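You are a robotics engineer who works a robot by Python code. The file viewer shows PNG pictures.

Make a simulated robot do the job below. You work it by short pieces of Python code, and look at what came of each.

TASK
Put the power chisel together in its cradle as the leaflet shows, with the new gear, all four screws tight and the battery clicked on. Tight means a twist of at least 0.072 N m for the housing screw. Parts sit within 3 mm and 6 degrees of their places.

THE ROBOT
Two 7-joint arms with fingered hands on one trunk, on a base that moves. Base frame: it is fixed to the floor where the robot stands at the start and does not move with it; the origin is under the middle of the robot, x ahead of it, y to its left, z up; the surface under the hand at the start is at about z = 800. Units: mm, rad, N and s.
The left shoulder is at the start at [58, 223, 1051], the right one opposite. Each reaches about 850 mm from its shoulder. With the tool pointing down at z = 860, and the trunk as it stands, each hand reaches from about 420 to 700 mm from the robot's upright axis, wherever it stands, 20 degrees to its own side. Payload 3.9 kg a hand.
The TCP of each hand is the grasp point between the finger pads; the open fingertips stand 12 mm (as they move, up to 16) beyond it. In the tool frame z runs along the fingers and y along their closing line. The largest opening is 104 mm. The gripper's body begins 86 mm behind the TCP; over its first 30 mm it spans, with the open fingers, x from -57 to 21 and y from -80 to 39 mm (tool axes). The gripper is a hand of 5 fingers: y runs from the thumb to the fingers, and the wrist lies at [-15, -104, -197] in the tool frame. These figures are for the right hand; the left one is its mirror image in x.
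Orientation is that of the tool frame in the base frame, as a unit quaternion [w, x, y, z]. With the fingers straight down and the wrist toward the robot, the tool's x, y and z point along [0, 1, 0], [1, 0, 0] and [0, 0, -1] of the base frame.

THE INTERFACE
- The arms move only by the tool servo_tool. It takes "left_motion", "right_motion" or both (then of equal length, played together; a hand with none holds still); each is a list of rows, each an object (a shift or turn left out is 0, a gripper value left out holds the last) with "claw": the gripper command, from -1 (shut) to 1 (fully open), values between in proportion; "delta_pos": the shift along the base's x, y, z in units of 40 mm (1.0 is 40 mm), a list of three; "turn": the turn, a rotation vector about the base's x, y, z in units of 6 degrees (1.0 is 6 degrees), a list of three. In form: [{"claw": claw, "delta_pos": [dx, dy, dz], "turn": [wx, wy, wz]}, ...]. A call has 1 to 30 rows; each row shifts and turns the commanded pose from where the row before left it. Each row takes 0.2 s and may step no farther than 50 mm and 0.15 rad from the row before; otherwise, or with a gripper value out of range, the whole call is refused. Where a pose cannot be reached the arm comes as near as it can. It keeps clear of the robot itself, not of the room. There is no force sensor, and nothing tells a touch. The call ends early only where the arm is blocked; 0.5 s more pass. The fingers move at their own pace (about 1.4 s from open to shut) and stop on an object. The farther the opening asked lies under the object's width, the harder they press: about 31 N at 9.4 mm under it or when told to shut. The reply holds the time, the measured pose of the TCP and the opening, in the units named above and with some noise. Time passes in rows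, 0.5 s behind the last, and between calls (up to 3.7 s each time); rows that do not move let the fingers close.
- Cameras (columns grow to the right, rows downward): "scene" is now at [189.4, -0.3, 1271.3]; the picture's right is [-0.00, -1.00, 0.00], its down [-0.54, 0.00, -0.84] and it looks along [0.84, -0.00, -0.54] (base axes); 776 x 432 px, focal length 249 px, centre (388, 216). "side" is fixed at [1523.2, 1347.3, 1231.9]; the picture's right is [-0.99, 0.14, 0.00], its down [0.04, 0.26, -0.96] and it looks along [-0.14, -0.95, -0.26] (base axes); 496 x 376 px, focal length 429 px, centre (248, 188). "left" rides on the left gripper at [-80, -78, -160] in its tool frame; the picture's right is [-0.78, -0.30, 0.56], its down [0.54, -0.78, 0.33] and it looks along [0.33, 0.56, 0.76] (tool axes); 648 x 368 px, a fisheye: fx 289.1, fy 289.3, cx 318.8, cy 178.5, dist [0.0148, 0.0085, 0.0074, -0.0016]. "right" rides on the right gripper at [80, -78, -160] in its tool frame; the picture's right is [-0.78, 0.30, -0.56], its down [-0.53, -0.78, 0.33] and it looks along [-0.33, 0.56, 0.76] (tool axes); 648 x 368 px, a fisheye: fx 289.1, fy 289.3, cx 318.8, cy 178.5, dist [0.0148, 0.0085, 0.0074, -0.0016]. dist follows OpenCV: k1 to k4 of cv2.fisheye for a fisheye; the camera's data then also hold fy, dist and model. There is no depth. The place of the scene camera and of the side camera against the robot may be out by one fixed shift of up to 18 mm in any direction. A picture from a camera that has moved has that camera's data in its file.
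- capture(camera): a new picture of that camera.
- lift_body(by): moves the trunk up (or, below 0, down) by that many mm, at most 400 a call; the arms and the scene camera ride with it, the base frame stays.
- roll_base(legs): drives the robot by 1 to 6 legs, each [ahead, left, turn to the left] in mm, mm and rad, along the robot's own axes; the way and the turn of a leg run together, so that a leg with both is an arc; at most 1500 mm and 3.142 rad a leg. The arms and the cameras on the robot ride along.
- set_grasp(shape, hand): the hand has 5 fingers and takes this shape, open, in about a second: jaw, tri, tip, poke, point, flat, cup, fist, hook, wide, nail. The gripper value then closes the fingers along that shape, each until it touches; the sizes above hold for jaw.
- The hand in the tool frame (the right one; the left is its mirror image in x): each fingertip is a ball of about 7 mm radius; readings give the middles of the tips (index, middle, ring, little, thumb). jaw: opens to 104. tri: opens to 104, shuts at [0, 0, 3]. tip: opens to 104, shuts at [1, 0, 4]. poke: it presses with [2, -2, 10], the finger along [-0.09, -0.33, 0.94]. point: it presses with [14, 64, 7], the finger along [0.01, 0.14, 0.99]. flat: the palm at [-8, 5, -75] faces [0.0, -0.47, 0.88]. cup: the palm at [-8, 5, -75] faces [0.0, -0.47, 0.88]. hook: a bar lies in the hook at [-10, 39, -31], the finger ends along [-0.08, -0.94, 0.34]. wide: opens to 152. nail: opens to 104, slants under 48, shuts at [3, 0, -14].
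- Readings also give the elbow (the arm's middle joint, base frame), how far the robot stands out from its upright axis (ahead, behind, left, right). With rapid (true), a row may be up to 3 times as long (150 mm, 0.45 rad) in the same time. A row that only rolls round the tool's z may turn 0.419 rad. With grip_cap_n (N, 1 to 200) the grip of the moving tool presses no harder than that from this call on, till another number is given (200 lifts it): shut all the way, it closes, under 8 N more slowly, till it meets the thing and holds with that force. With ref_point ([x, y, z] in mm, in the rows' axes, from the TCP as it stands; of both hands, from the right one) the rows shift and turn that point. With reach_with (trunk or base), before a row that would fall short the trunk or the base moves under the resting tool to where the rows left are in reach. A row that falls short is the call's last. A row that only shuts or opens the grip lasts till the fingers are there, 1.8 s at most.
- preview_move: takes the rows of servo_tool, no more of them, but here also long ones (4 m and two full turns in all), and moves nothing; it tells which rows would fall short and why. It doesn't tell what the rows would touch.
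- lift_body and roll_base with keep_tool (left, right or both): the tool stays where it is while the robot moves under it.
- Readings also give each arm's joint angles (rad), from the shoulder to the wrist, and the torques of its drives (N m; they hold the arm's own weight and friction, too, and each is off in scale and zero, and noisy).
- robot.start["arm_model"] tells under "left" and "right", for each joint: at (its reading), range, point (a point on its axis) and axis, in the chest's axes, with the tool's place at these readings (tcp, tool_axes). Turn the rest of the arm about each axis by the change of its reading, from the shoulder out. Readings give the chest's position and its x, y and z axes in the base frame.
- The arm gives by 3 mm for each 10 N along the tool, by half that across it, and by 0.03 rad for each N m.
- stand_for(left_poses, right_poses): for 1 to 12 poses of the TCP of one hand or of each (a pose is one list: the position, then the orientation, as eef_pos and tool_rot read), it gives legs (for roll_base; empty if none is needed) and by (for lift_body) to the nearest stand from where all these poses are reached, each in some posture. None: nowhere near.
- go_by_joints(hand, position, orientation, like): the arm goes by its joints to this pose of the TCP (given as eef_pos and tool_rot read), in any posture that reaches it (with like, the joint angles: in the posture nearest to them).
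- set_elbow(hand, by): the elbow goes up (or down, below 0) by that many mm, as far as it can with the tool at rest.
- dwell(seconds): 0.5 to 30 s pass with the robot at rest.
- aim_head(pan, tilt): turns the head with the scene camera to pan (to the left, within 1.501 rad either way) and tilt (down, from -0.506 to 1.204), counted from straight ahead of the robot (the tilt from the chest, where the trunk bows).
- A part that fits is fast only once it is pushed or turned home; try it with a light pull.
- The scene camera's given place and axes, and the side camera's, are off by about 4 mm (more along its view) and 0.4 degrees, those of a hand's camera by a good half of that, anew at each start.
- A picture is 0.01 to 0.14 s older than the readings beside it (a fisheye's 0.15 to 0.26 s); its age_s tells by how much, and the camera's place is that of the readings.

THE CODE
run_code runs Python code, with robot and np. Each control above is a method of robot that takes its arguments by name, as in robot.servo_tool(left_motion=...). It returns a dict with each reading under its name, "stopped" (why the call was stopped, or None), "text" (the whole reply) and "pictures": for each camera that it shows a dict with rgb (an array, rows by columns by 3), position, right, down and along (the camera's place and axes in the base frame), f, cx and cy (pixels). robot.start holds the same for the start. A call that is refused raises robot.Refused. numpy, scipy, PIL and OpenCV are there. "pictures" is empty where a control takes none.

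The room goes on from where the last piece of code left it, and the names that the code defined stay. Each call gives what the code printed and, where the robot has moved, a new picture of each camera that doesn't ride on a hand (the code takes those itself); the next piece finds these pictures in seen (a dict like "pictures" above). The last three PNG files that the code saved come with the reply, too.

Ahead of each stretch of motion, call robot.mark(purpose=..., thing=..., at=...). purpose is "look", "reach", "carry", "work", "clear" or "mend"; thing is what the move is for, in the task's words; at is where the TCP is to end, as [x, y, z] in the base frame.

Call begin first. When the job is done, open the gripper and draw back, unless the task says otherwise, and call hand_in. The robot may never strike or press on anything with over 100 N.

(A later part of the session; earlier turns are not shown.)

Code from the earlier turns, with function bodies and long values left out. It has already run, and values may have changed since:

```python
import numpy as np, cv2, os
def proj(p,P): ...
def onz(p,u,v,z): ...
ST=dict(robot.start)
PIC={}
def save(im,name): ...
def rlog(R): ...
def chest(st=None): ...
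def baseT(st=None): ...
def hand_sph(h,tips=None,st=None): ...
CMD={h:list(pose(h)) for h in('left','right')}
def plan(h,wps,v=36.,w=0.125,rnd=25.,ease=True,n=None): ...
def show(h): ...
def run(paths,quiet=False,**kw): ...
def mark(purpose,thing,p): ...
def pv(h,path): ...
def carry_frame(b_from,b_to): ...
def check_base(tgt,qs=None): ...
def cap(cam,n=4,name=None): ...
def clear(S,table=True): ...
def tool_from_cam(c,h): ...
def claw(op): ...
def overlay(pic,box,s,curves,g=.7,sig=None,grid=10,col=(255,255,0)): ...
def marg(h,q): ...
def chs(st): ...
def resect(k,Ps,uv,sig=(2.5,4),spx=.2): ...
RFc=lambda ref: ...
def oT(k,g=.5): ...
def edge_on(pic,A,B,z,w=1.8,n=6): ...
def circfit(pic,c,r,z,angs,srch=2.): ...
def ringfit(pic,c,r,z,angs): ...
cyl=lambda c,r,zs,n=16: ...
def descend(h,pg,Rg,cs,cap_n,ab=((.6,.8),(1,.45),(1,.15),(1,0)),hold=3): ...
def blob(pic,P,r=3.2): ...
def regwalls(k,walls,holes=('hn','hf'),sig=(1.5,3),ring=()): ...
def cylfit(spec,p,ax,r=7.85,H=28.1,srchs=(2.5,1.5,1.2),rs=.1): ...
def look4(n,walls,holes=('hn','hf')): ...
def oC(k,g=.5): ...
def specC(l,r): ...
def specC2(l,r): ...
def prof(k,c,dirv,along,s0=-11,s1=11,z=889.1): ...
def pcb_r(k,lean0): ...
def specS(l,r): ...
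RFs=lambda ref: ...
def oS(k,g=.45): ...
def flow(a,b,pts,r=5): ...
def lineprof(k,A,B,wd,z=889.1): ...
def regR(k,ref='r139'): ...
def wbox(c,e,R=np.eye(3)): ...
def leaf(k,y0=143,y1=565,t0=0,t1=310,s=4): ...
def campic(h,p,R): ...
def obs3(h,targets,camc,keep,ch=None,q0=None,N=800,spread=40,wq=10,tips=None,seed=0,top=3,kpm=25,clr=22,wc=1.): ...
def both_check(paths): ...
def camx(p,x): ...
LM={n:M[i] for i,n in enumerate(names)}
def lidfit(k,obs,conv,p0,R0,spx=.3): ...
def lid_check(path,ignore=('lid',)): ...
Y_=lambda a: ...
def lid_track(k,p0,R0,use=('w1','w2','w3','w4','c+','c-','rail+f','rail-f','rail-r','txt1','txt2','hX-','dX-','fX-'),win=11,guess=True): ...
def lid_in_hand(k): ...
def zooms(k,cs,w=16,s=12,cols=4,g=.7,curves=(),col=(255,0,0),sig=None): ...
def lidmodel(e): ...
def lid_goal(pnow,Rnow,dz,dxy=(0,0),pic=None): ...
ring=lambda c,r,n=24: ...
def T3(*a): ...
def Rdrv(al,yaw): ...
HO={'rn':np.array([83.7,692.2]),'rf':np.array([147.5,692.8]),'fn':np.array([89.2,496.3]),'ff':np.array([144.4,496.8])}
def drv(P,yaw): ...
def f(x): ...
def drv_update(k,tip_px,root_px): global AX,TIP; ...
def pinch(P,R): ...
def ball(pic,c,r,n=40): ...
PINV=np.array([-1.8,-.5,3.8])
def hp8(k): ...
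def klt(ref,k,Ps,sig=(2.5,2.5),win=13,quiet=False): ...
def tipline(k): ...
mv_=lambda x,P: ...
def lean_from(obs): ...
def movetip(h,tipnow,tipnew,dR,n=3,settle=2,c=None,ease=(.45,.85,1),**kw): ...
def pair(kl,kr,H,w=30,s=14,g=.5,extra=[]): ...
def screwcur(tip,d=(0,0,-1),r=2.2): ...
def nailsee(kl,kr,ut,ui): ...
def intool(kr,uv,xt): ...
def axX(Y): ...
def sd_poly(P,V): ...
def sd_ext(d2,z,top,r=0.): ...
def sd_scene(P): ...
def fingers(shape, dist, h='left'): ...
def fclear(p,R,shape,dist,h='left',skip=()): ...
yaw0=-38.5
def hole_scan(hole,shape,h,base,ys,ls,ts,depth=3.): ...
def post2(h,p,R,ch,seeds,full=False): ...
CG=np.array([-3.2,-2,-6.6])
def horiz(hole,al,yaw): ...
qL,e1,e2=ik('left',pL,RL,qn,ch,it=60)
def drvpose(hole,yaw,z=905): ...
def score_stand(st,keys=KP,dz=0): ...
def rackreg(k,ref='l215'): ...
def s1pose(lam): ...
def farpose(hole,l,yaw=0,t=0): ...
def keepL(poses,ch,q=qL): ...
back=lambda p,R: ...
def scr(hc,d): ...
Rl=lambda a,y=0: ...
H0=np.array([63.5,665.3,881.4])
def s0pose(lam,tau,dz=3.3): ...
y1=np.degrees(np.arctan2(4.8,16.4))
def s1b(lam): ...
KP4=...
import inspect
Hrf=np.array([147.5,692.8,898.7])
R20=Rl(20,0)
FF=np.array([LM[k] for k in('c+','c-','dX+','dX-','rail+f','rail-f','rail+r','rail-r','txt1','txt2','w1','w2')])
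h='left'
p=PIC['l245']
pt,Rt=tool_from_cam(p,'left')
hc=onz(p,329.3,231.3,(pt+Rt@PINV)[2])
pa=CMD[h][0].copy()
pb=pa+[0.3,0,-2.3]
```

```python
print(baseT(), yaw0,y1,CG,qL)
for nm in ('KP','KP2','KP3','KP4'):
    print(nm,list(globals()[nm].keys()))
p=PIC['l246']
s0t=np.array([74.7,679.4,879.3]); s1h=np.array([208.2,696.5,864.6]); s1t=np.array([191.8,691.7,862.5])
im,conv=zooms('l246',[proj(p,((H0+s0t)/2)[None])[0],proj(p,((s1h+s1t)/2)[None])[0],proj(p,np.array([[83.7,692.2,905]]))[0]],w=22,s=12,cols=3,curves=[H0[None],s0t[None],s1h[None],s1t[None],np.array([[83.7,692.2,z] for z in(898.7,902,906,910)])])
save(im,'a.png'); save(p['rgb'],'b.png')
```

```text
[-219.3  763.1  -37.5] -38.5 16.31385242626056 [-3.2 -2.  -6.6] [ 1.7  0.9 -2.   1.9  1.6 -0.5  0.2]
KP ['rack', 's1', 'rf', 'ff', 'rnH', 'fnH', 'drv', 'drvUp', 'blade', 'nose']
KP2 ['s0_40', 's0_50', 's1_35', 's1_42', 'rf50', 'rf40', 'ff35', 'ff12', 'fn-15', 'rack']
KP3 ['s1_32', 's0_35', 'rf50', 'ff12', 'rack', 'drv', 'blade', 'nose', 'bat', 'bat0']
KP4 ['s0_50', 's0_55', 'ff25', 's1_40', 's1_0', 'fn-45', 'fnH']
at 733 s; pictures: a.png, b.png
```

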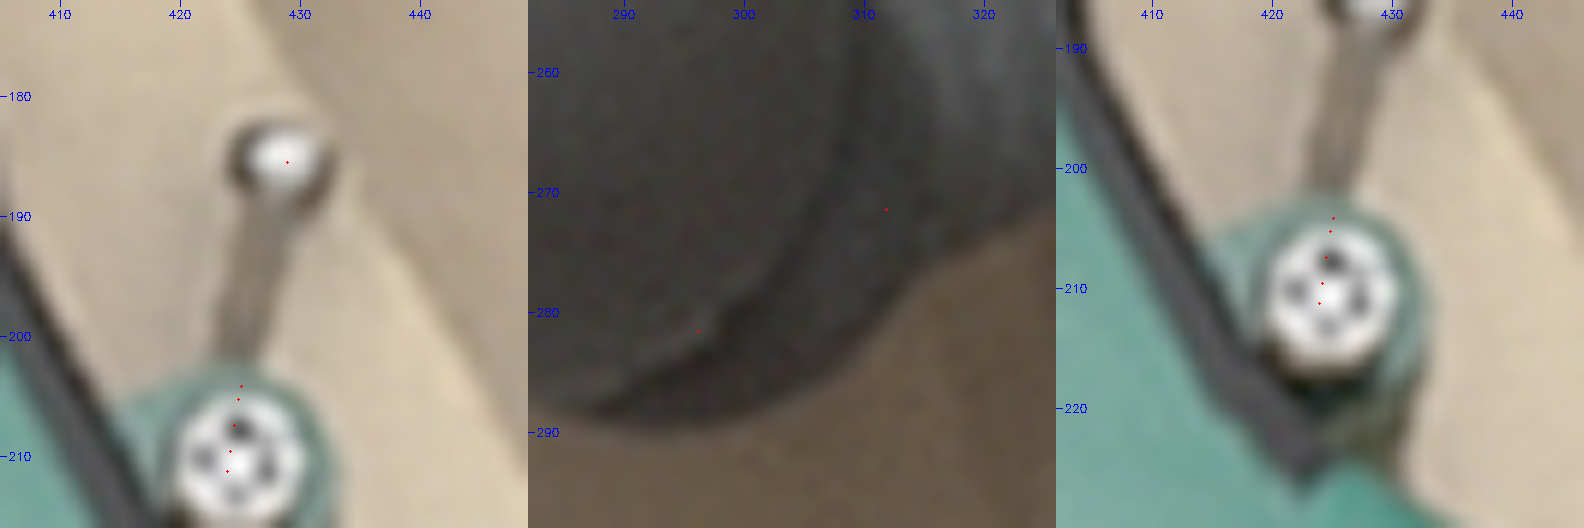

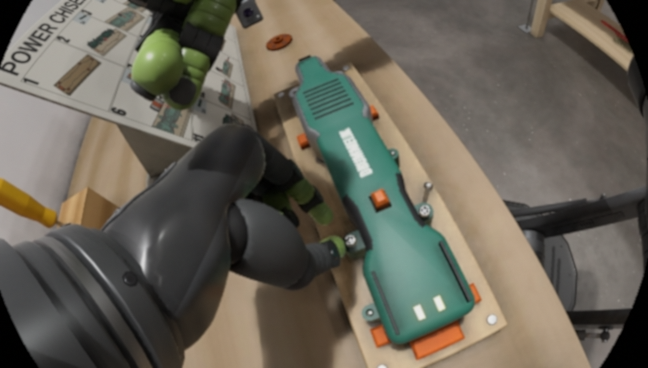

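```python
sds=KP4['s1_40'][3]
K5={}
for lam in (40,45,50,55): K5['s1_%d'%lam]=('left',*s1b(lam),sds)
for lam in (50,55,60): K5['s0_%d'%lam]=('left',*s0pose(lam,8),KP4['s0_50'][3])
for l in (-30,-45): K5['fn%d'%l]=('left',*farpose('fn',l,8),KP4['fn-45'][3])
K5['ff25']=KP4['ff25']
for st in [baseT(),(-300,720,-36),(-390,660,-33)]:
    print(st,score_stand(st,K5))
for lam in (40,45,50,55):
    p,R=s1b(lam); print(lam,fclear(p,R,'tip',27),fclear(p,R,'tip',22), clear(np.c_[p+hand_sph('left')[:,:3]@R.T,hand_sph('left')[:,3]])['table'])
for lam in (50,55,60):
  for tau in (0,8,14):
    p,R=s0pose(lam,tau); print('s0',lam,tau,fclear(p,R,'tip',27),fclear(p,R,'tip',22))
```

```text
[-219.3  763.1  -37.5] {'s1_40': 47, 's1_45': 51, 's1_50': 46, 's1_55': 38, 's0_50': 3, 's0_55': -55, 's0_60': -55, 'fn-30': 28, 'fn-45': 23, 'ff25': 27}
(-300, 720, -36) {'s1_40': 47, 's1_45': 43, 's1_50': 39, 's1_55': 36, 's0_50': 6, 's0_55': 3, 's0_60': 3, 'fn-30': 26, 'fn-45': 26, 'ff25': 32}
(-390, 660, -33) {'s1_40': 13, 's1_45': -1, 's1_50': -99, 's1_55': -99, 's0_50': 18, 's0_55': 21, 's0_60': 22, 'fn-30': 29, 'fn-45': 26, 'ff25': 24}
40 {'table': (1.7, 'index0.0')} {'table': (1.7, 'index0.0')} (0.0, 16)
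45 {'table': (1.6, 'index0.0')} {'table': (1.6, 'index0.0')} (0.0, 16)
50 {'table': (1.5, 'little2.0')} {'table': (1.5, 'little2.0')} (0.0, 16)
55 {'table': (-4.3, 'little2.0')} {'table': (-4.3, 'little2.0')} (-0.0, 16)
s0 50 0 {'lid': (4.1, 'middle2.0'), 'lug': (-1.6, 'index1.6'), 'cradle': (1.0, 'index0.0')} {'lid': (4.1, 'middle2.0'), 'lug': (-0.1, 'index1.6'), 'cradle': (1.0, 'index0.0')}
s0 50 8 {'lid': (7.3, 'index0.0'), 'lug': (1.2, 'index1.4'), 'cradle': (0.2, 'thumb0.0')} {'lid': (7.8, 'middle2.0'), 'lug': (2.9, 'index1.4'), 'cradle': (-0.3, 'thumb0.0')}
s0 50 14 {'lid': (7.5, 'index0.0'), 'lug': (3.6, 'index1.4'), 'cradle': (-1.0, 'thumb0.0')} {'lid': (9.4, 'index0.0'), 'lug': (5.2, 'index1.4'), 'cradle': (-1.4, 'thumb0.0')}
s0 55 0 {'lid': (5.8, 'middle2.0'), 'lug': (-0.9, 'index1.6'), 'cradle': (1.0, 'index0.0')} {'lid': (5.8, 'middle2.0'), 'lug': (0.5, 'index1.6'), 'cradle': (1.0, 'index0.0')}
s0 55 8 {'lid': (7.3, 'index0.0'), 'lug': (1.1, 'index1.4'), 'cradle': (0.1, 'thumb0.0')} {'lid': (9.2, 'index0.0'), 'lug': (2.7, 'index1.6'), 'cradle': (-0.3, 'thumb0.0')}
s0 55 14 {'lid': (7.5, 'index0.0'), 'lug': (3.0, 'index1.4'), 'cradle': (-1.0, 'thumb0.0')} {'lid': (9.4, 'index0.0'), 'lug': (4.6, 'index1.4'), 'cradle': (-1.4, 'thumb0.0')}
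s0 60 0 {'lid': (7.2, 'index0.0'), 'lug': (-0.6, 'index1.4'), 'cradle': (1.1, 'index0.0')} {'lid': (7.5, 'middle2.0'), 'lug': (1.1, 'index1.6'), 'cradle': (1.0, 'thumb0.0')}
s0 60 8 {'lid': (7.3, 'index0.0'), 'lug': (1.1, 'index1.4'), 'cradle': (0.1, 'thumb0.0')} {'lid': (9.3, 'index0.0'), 'lug': (2.8, 'index1.4'), 'cradle': (-0.4, 'thumb0.0')}
s0 60 14 {'lid': (7.6, 'index0.0'), 'lug': (2.6, 'index1.4'), 'cradle': (-1.1, 'thumb0.0')} {'lid': (9.4, 'index0.0'), 'lug': (4.3, 'index1.4'), 'cradle': (-1.5, 'thumb0.0')}
at 733 s; pictures: none, as the robot has not moved
```

```python
Hfn=np.r_[HO['fn'],898.7]; Hff=np.r_[HO['ff'],898.7]
for l in (-30,-38,-45):
  for y in (0,8,16):
    p,R=farpose('fn',l,y); print(l,y,fclear(p-[0,0,4],R,'tip',24))
ch=chest()
K=keepL([farpose('fn',-38,8),(farpose('fn',-38,8)[0]+[0,0,50],farpose('fn',-38,8)[1])],ch)
res=obs3('right',[Hfn,Hfn+[0,0,20],Hff],(70,330,985),K,ch,N=600,spread=40,wq=10)
```

```text
-30 0 {'lid': (0.8, 'thumb0.0'), 'lug': (6.5, 'thumb0.0')}
-30 8 {'lid': (2.1, 'index0.0'), 'lug': (6.5, 'thumb0.0')}
-30 16 {'lid': (0.4, 'index0.0'), 'lug': (6.5, 'index0.0')}
-38 0 {'lid': (0.8, 'thumb0.0'), 'lug': (6.4, 'thumb0.0')}
-38 8 {'lid': (2.1, 'index0.0'), 'lug': (6.4, 'thumb0.0')}
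-38 16 {'lid': (0.4, 'index0.0'), 'lug': (6.4, 'thumb0.0')}
-45 0 {'lid': (0.9, 'thumb0.0'), 'lug': (6.4, 'thumb0.0')}
-45 8 {'lid': (2.1, 'index0.0'), 'lug': (6.4, 'thumb0.0')}
-45 16 {'lid': (0.4, 'index0.0'), 'lug': (6.4, 'thumb0.0')}
  L [  91.    6. -115.  115.   31.  -88.   65.]
  L [ 100.    6. -113.  118.   39.  -87.   65.]
22 p [ 220.  450. 1005.] cam [ 68. 331. 985.] rot [ 26. -64.  61.] q [  77.   10. -118.   30. -146.  -89. -129.] uv [[30.0, 211.0], [50.0, 184.0], [105.0, 259.0]] d [188. 180. 202.] occ [52. 52. 52.] keep 88 clr 30.0 body 211
23 p [ 213.  455. 1012.] cam [ 66. 331. 984.] rot [ 28. -66.  62.] q [  77.   10. -117.   30. -146.  -92. -129.] uv [[32.0, 225.0], [52.0, 199.0], [107.0, 275.0]] d [188. 179. 202.] occ [52. 52. 52.] keep 82 clr 40.0 body 211
25 p [ 198.  468. 1028.] cam [ 67. 331. 985.] rot [ 29. -71.  68.] q [  77.   10. -116.   30. -147.  -98. -132.] uv [[36.0, 242.0], [58.0, 218.0], [107.0, 299.0]] d [187. 179. 202.] occ [52. 52. 52.] keep 65 clr 62.0 body 210
at 733 s; pictures: none, as the robot has not moved
```

```python
r=res[2]
show('right')
lamS=47
ps1,Rs1=s1b(lamS)
pR=plan('right',[(r['p'],r['R'],None)],v=36,w=.1)
pL=plan('left',[(CMD['left'][0]+[35,0,0],None,claw(14),20),(ps1+[6,2,22],Rs1,claw(14),20)],w=.1)
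P=both_check({'left':pL,'right':pR})
print(len(pL),len(pR))
for p_,R_,c_ in pL: print(p_.round(),fclear(p_,R_,'tip',28))
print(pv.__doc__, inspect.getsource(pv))
```

```text
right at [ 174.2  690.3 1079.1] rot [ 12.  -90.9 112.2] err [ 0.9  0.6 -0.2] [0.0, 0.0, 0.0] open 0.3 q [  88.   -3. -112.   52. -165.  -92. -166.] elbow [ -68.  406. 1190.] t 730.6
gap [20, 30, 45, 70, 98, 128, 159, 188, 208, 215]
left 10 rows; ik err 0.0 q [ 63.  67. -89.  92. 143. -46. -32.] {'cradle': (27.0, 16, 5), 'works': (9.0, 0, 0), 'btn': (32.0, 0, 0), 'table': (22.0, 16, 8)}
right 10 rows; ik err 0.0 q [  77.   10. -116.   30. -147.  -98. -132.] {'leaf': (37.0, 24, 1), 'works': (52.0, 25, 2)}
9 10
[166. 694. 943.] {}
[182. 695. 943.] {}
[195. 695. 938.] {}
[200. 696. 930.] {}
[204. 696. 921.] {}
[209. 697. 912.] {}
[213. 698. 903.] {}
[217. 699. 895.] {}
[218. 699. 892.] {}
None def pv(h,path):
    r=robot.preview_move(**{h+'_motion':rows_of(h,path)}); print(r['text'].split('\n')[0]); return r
at 733 s; pictures: none, as the robot has not moved
```

```python
mark('reach','screw',ps1)
run({'left':pL+[pL[-1]]*4,'right':pR+[pR[-1]]*3})
cap('left',3,'l247'); cap('right',3,'r247')
p=PIC['l247']
d1=(s1t-s1h)/np.linalg.norm(s1t-s1h)
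c=proj(p,((s1h+s1t)/2)[None])[0]
save(overlay(p,(c[0]-30,c[1]-30,c[0]+30,c[1]+30),14,scr(s1h,d1),g=.6),'a.png'); save(p['rgb'],'b.png'); save(PIC['r247']['rgb'],'c.png')
```

```text
left at [219.3 698.5 891.6] rot [-40.4  30.  -69. ] err [ 1.1 -0.5 -0.7] [-0.14, 0.07, 0.37] open 15.3 q [ 61.  67. -87.  92. 143. -46. -32.] elbow [ 203. 1087. 1143.] t 736.4
right at [ 198.2  469.5 1027. ] rot [ 29.1 -71.   68.7] err [ 0.5  1.1 -0.9] [0.01, 0.04, 0.36] open 0.3 q [  76.   10. -113.   30. -150.  -98. -132.] elbow [-125.  357. 1124.] t 736.4
at 740 s; pictures: scene, side, a.png, b.png, c.png
```

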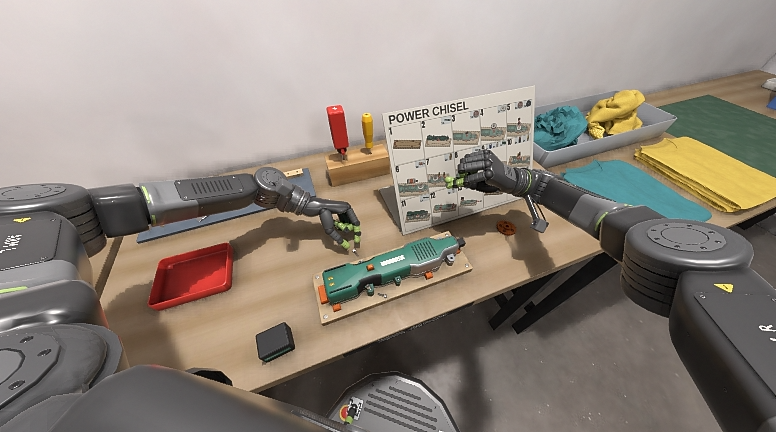

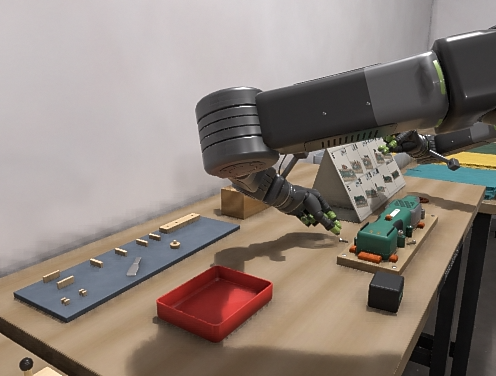

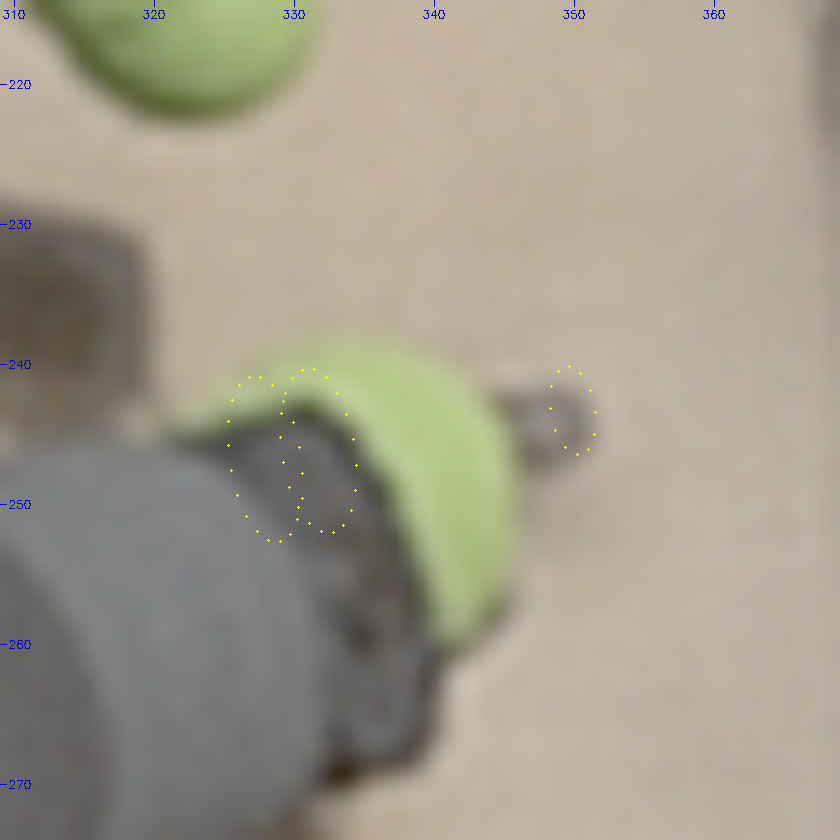

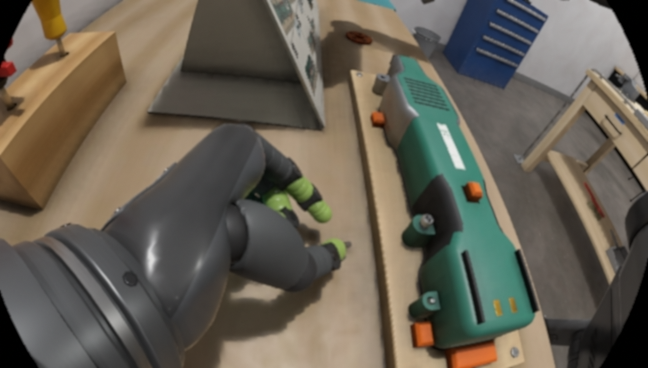

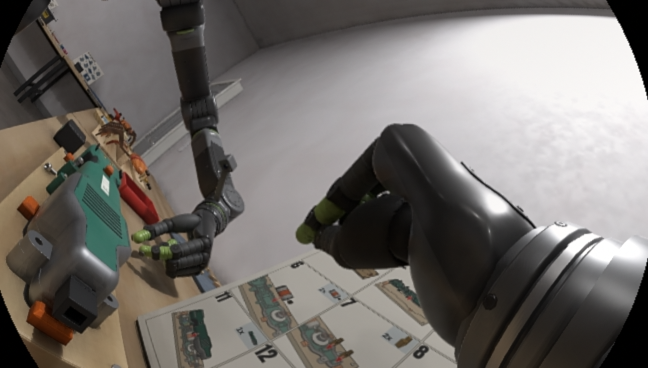

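```python
Ps=[LM['c+'],LM['c-'],LM['dX-'],LM['rail-f'],LM['rail-r'],LM['txt2'],LM['txt3'],LM['fX-']]
im,conv=zooms('l247',[proj(PIC['l247'],np.array(P)[None])[0] for P in Ps],w=12,s=14,cols=4,curves=[np.array(Ps)])
save(im,'a.png'); print(proj(PIC['l247'],np.array(Ps)))
save(overlay(PIC['r247'],(0,190,150,350),7,[ring(Hfn,2.65,16),ring(Hff,2.65,16),np.array([LM[k] for k in('txt1','txt2','txt3','txt4')])],g=.6),'b.png')
```

```text
[[511.5 305.4]
 [496.2 307.9]
 [430.  301. ]
 [465.  251.7]
 [481.9 321.5]
 [454.3 168.5]
 [434.9 123.7]
 [382.1  78.2]]
at 740 s; pictures: a.png, b.png
```

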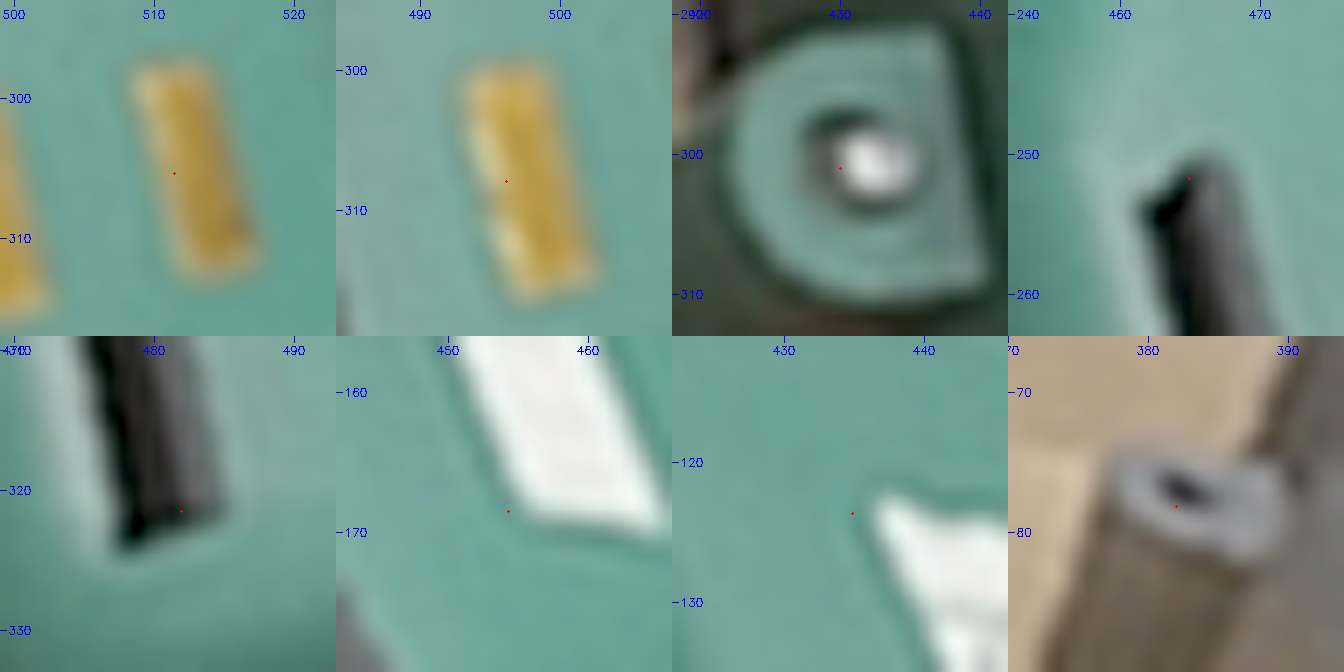

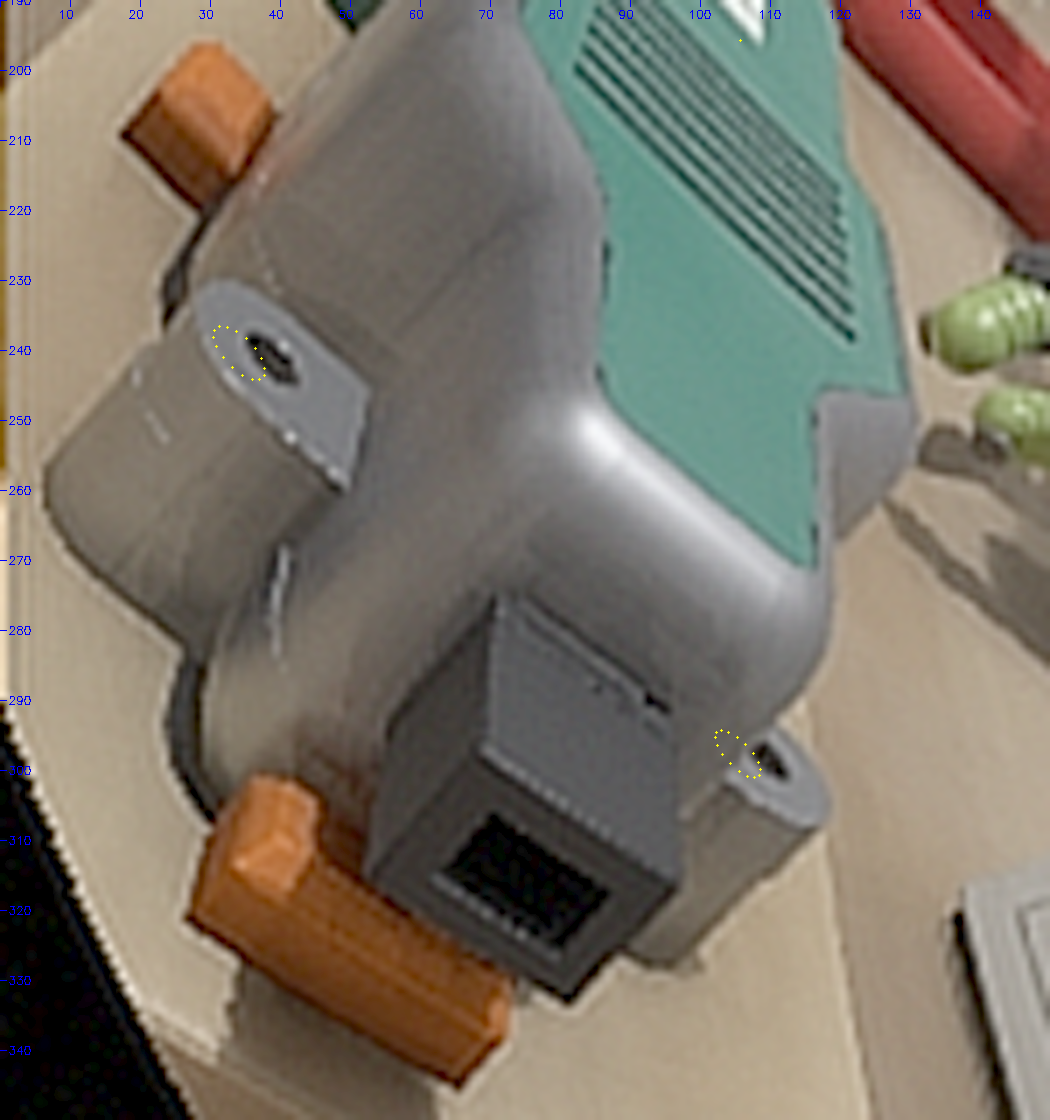

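```python
uv=[(513.1,305.3),(497.8,308.0),(431.0,300.5),(466.2,250.3),(483.5,322.0),(455.7,168.8),(436.4,122.2),(382.5,77.0)]
resect('l247',Ps,uv,spx=.4); FS=np.array(Ps)
resect('r247',[Hfn,Hff],[(39.0,241.3),(110.2,298.6)])
p=PIC['l247']; pt,Rt=tool_from_cam(p,'left'); print(pt-CMD['left'][0],np.degrees(rlog(Rt@CMD['left'][1].T)))
print('tip end',onz(p,350.6,244.3,862.5))
los=(pt+Rt@PINV-p['position']); los/=np.linalg.norm(los); print(los)
pin=np.array([208.2,696.5,868.0])
tg=CMD['left'][0]+(pin-11*los-(pt+Rt@PINV)); print(tg)
path=plan('left',[(tg,None,None,6)]); mark('reach','screw',ps1)
run({'left':path+[path[-1]]*2})
cap('left',3,'l248'); klt('l247','l248',FS)
p=PIC['l248']; pt,Rt=tool_from_cam(p,'left'); print(pt-CMD['left'][0],pt+Rt@PINV)
save(np.hstack([overlay(p,(312,212,360,260),16,cv,g=.6) for cv in (scr(s1h,d1),[])]),'a.png')
```

```text
resect [-0.4 -0.4 -1.6  1.5  0.1  2.1] [[0.0, 0.0], [-0.0, -0.1], [0.0, 0.3], [0.2, 0.8], [-0.0, -0.4], [-0.2, -1.4], [-0.5, 0.2], [0.3, -0.0]]
resect [-1.9  1.1 -2.1 -0.5 -0.9  1.9] [[-0.0, 0.0], [0.0, -0.1]]
[ 0.7 -1.  -2.9] [-0.   0.   0.5]
tip end [191.3 693.1 862.5]
[-0.2 -0.5 -0.9]
[213.8 703.4 881.6]
left at [214.5 702.2 881. ] rot [-40.4  30.  -69. ] err [ 0.7 -1.2 -0.6] [-0.14, 0.07, 0.37] open 15.3 q [ 59.  67. -87.  92. 144. -45. -34.] elbow [ 202. 1087. 1141.] t 742.0
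klt l248 6 of 8 med 0.05 [-1.3  1.1 -0.8  4.2 -0.4  1.6] sd [0.5 0.3 0.6]
[ 1.2 -1.5 -2.2] [211.  701.2 878.1]
at 744 s; pictures: scene, side, a.png
```

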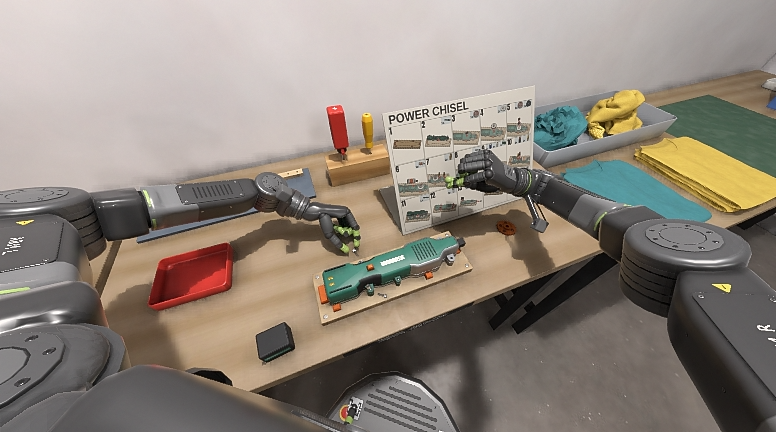

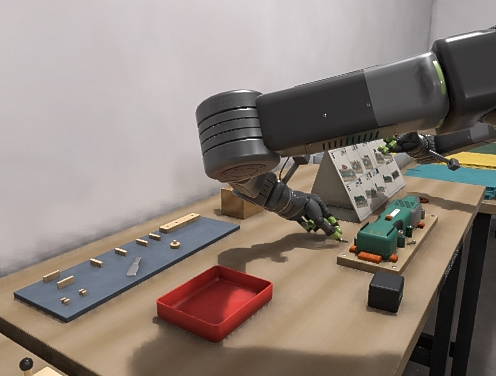

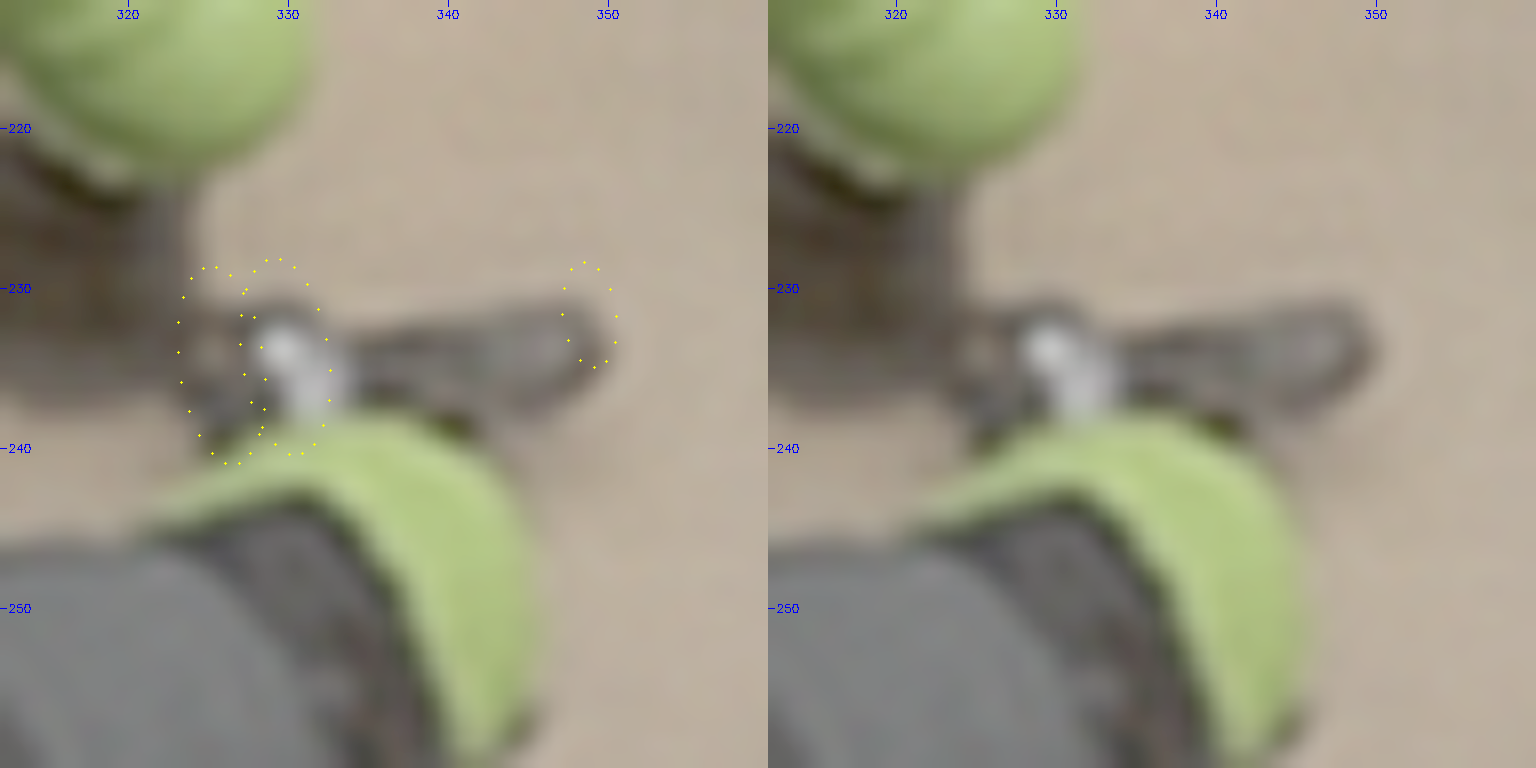

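```python
s1h=onz(p,328.7,237.0,864.5); s1t=onz(p,348.3,233.9,862.5); d1=(s1t-s1h)/np.linalg.norm(s1t-s1h); print(s1h,s1t,np.linalg.norm(s1t-s1h),np.degrees(np.arctan2(-d1[1],-d1[0])))
pin=np.r_[s1h[:2],869.0]
tg=CMD['left'][0]+(pin-(pt+Rt@PINV)); print(tg)
p0=CMD['left'][0].copy()
path=[(p0+(tg-p0)*[a,a,b],Rs1,claw(14)) for a,b in((.6,.2),(1,.5),(1,.8),(1,1),(1,1),(1,1))]
run({'left':path})
cap('left',3,'l249'); klt('l247','l249',FS)
p=PIC['l249']; pt,Rt=tool_from_cam(p,'left'); print(pt-CMD['left'][0],pt+Rt@PINV,ST['left_fingertips'])
save(np.hstack([overlay(p,(306,208,354,256),16,cv,g=.6) for cv in (scr(s1h,d1)+tipline('l249'),[])]),'a.png')
```

```text
[207.6 698.4 864.5] [192.  693.5 862.5] 16.433560853858868 17.25968221789868
[210.3 700.5 872.5]
left at [211.2 700.6 872.3] rot [-40.5  29.8 -69.1] err [ 0.9  0.  -0.2] [-0.27, 0.0, 0.31] open 15.3 q [ 58.  66. -87.  92. 144. -44. -35.] elbow [ 201. 1082. 1134.] t 747.2
klt l249 7 of 8 med 0.05 [-0.4  0.6 -0.7  3.9 -0.1  2. ] sd [0.5 0.2 0.5]
[ 0.6 -0.9 -1.6] [206.9 699.  869.6] [[-0.3, 13.3, 4.4], [10.0, -3.1, -46.9], [24.8, -6.8, -54.9], [37.1, -8.6, -61.7], [-0.1, -15.3, 3.3]]
at 749 s; pictures: scene, side, a.png
```

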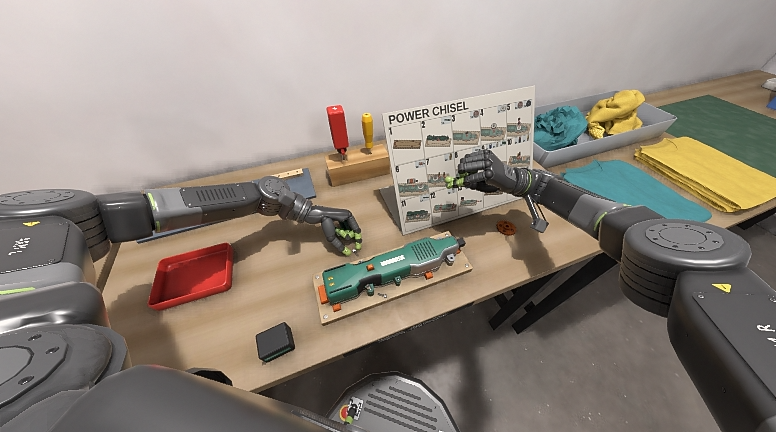

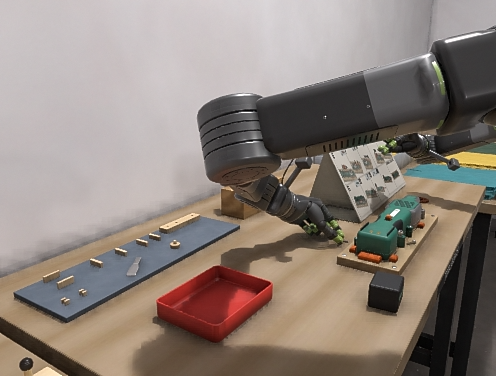

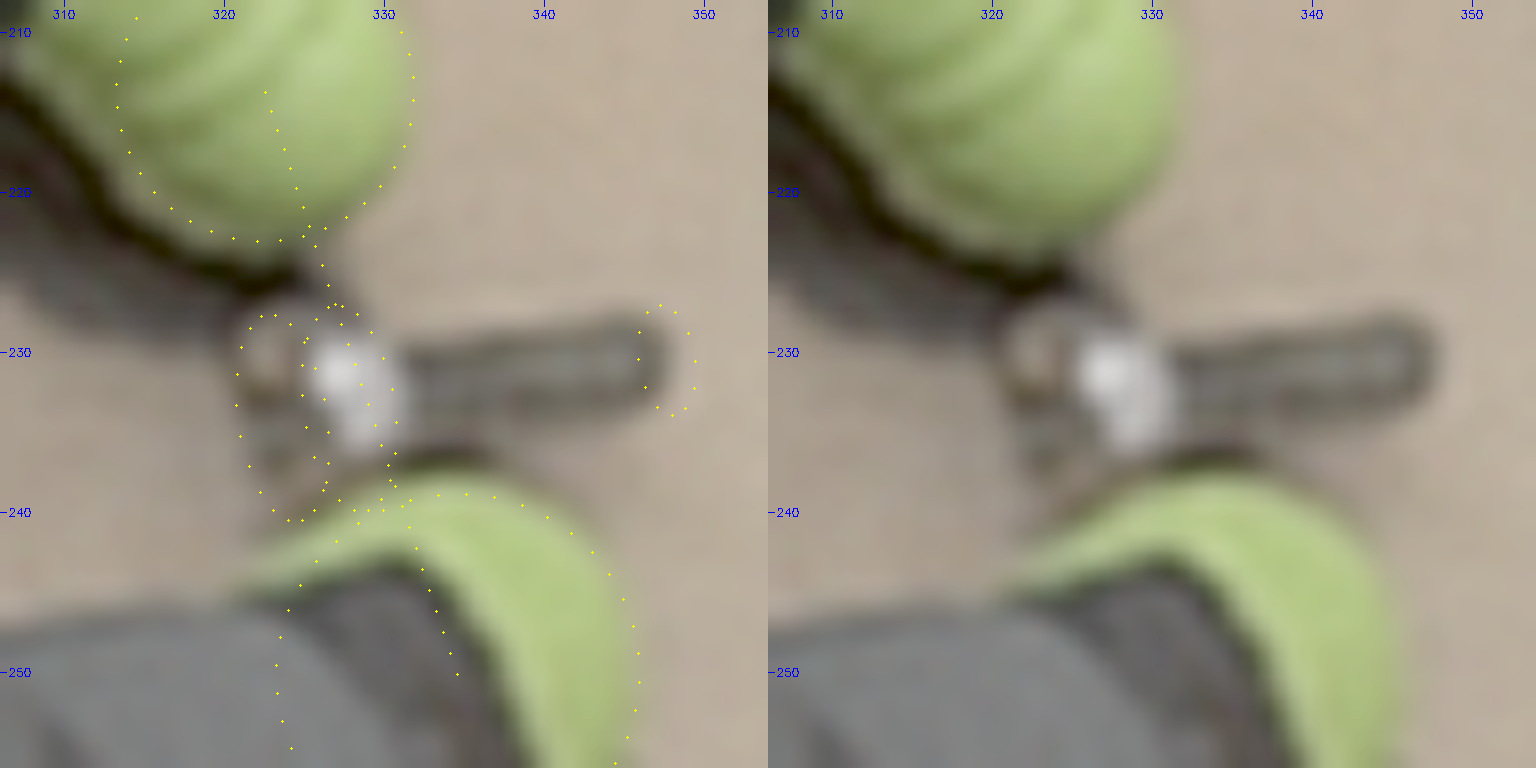

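```python
p0=CMD['left'][0].copy(); tg=p0+[0.4,-0.8,-2.2]
run({'left':[(p0+(tg-p0)*a,Rs1,claw(14)) for a in(.6,1,1,1)]})
cap('left',3,'l250'); klt('l249','l250',FS)
p=PIC['l250']; pt,Rt=tool_from_cam(p,'left'); print(pt-CMD['left'][0],pt+Rt@PINV,ST['left_fingertips'])
print(flow('l249','l250',[(325,221,0,0),(336,240,0,0),(332,255,0,0),(346,230,0,0)]))
save(np.hstack([overlay(p,(306,208,354,256),16,cv,g=.6) for cv in (scr(s1h,d1)+tipline('l250'),[])]),'a.png')
```

```text
left at [213.2 698.7 870.8] rot [-40.4  30.  -69. ] err [ 2.5 -1.   0.5] [-0.14, 0.07, 0.37] open 12.6 q [ 58.  66. -87.  91. 144. -45. -35.] elbow [ 202. 1084. 1137.] t 752.4
klt l250 8 of 8 med 0.04 [-1.5  0.2 -1.1  2.7 -0.2  1.3] sd [0.3 0.2 0.4]
[ 1.2 -1.9 -0.7] [208.  697.1 868.3] [[-0.3, 13.3, 4.4], [10.0, -3.1, -46.9], [24.8, -6.8, -54.9], [37.1, -8.6, -61.7], [-0.1, -14.0, 4.1]]
[(np.float64(0.375), np.float64(0.0), 1.0), (np.float64(2.875), np.float64(-0.125), 0.93), (np.float64(0.75), np.float64(-1.75), 0.99), (np.float64(2.125), np.float64(1.5), 1.0)]
at 754 s; pictures: scene, side, a.png
```

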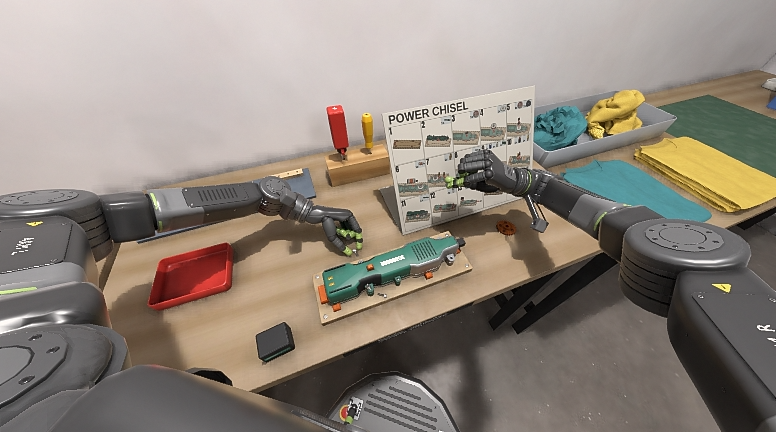

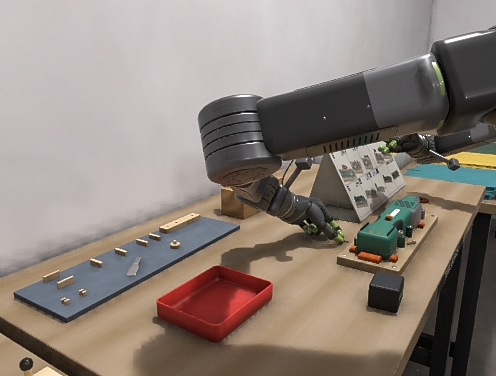

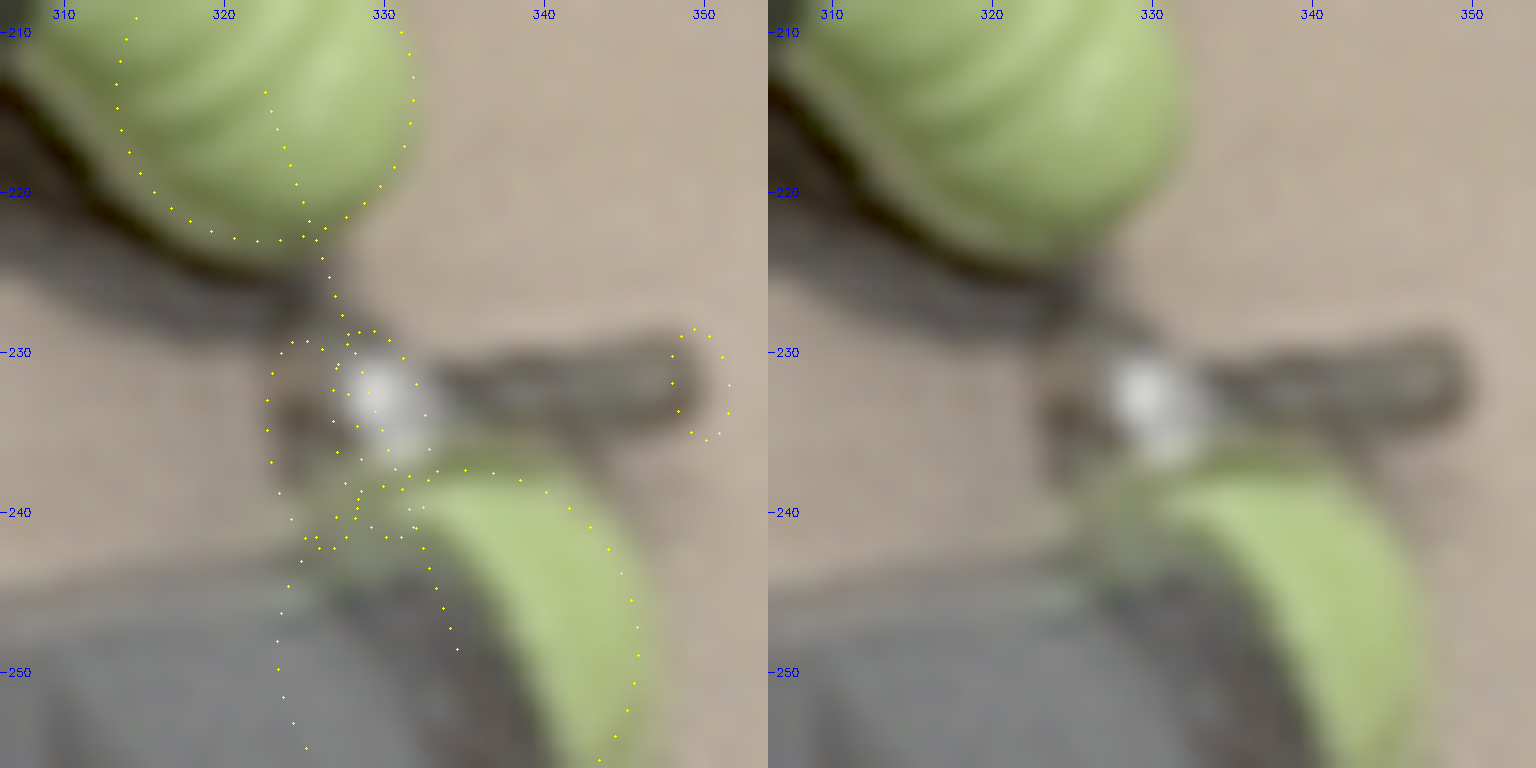

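```python
h='left'
p0=CMD[h][0]+[-.3,.5,.5]
run({h:[(p0,Rs1,claw(14))]*2+[(p0,Rs1,-1)]*11},grip_cap_n=1.5)
print(ST['left_fingertips'])
cap('left',1,'l251')
mark('carry','screw',p0+[0,0,5])
run({h:[(p0+[0,0,z],Rs1,-1) for z in(1,2.5,4,5,5)]})
print(ST['left_fingertips'])
cap('left',1,'l252')
save(np.hstack([overlay(PIC[k],(306,208,354,256),16,[],g=.6) for k in('l251','l252')]),'a.png')
```

```text
left at [212.8 699.  870.5] rot [-40.4  30.  -69. ] err [ 2.3 -1.2 -0.3] [-0.14, 0.07, 0.37] open 2.9 q [ 58.  66. -87.  91. 144. -45. -35.] elbow [ 199. 1083. 1134.] t 759.4
[[-0.6, 8.0, 3.8], [9.2, -3.0, -50.2], [25.2, -7.2, -57.9], [36.3, -7.7, -63.5], [-1.9, -9.9, 3.4]]
left at [212.9 700.8 875.7] rot [-40.4  30.  -69. ] err [ 2.5  0.5 -0.1] [-0.14, 0.07, 0.37] open 0.0 q [ 58.  66. -87.  92. 143. -45. -34.] elbow [ 202. 1085. 1136.] t 761.7
[[-0.7, 5.8, 4.5], [8.7, -3.0, -47.0], [25.1, -6.6, -56.3], [35.9, -8.0, -61.9], [-0.1, -5.7, 3.2]]
at 763 s; pictures: scene, side, a.png
```

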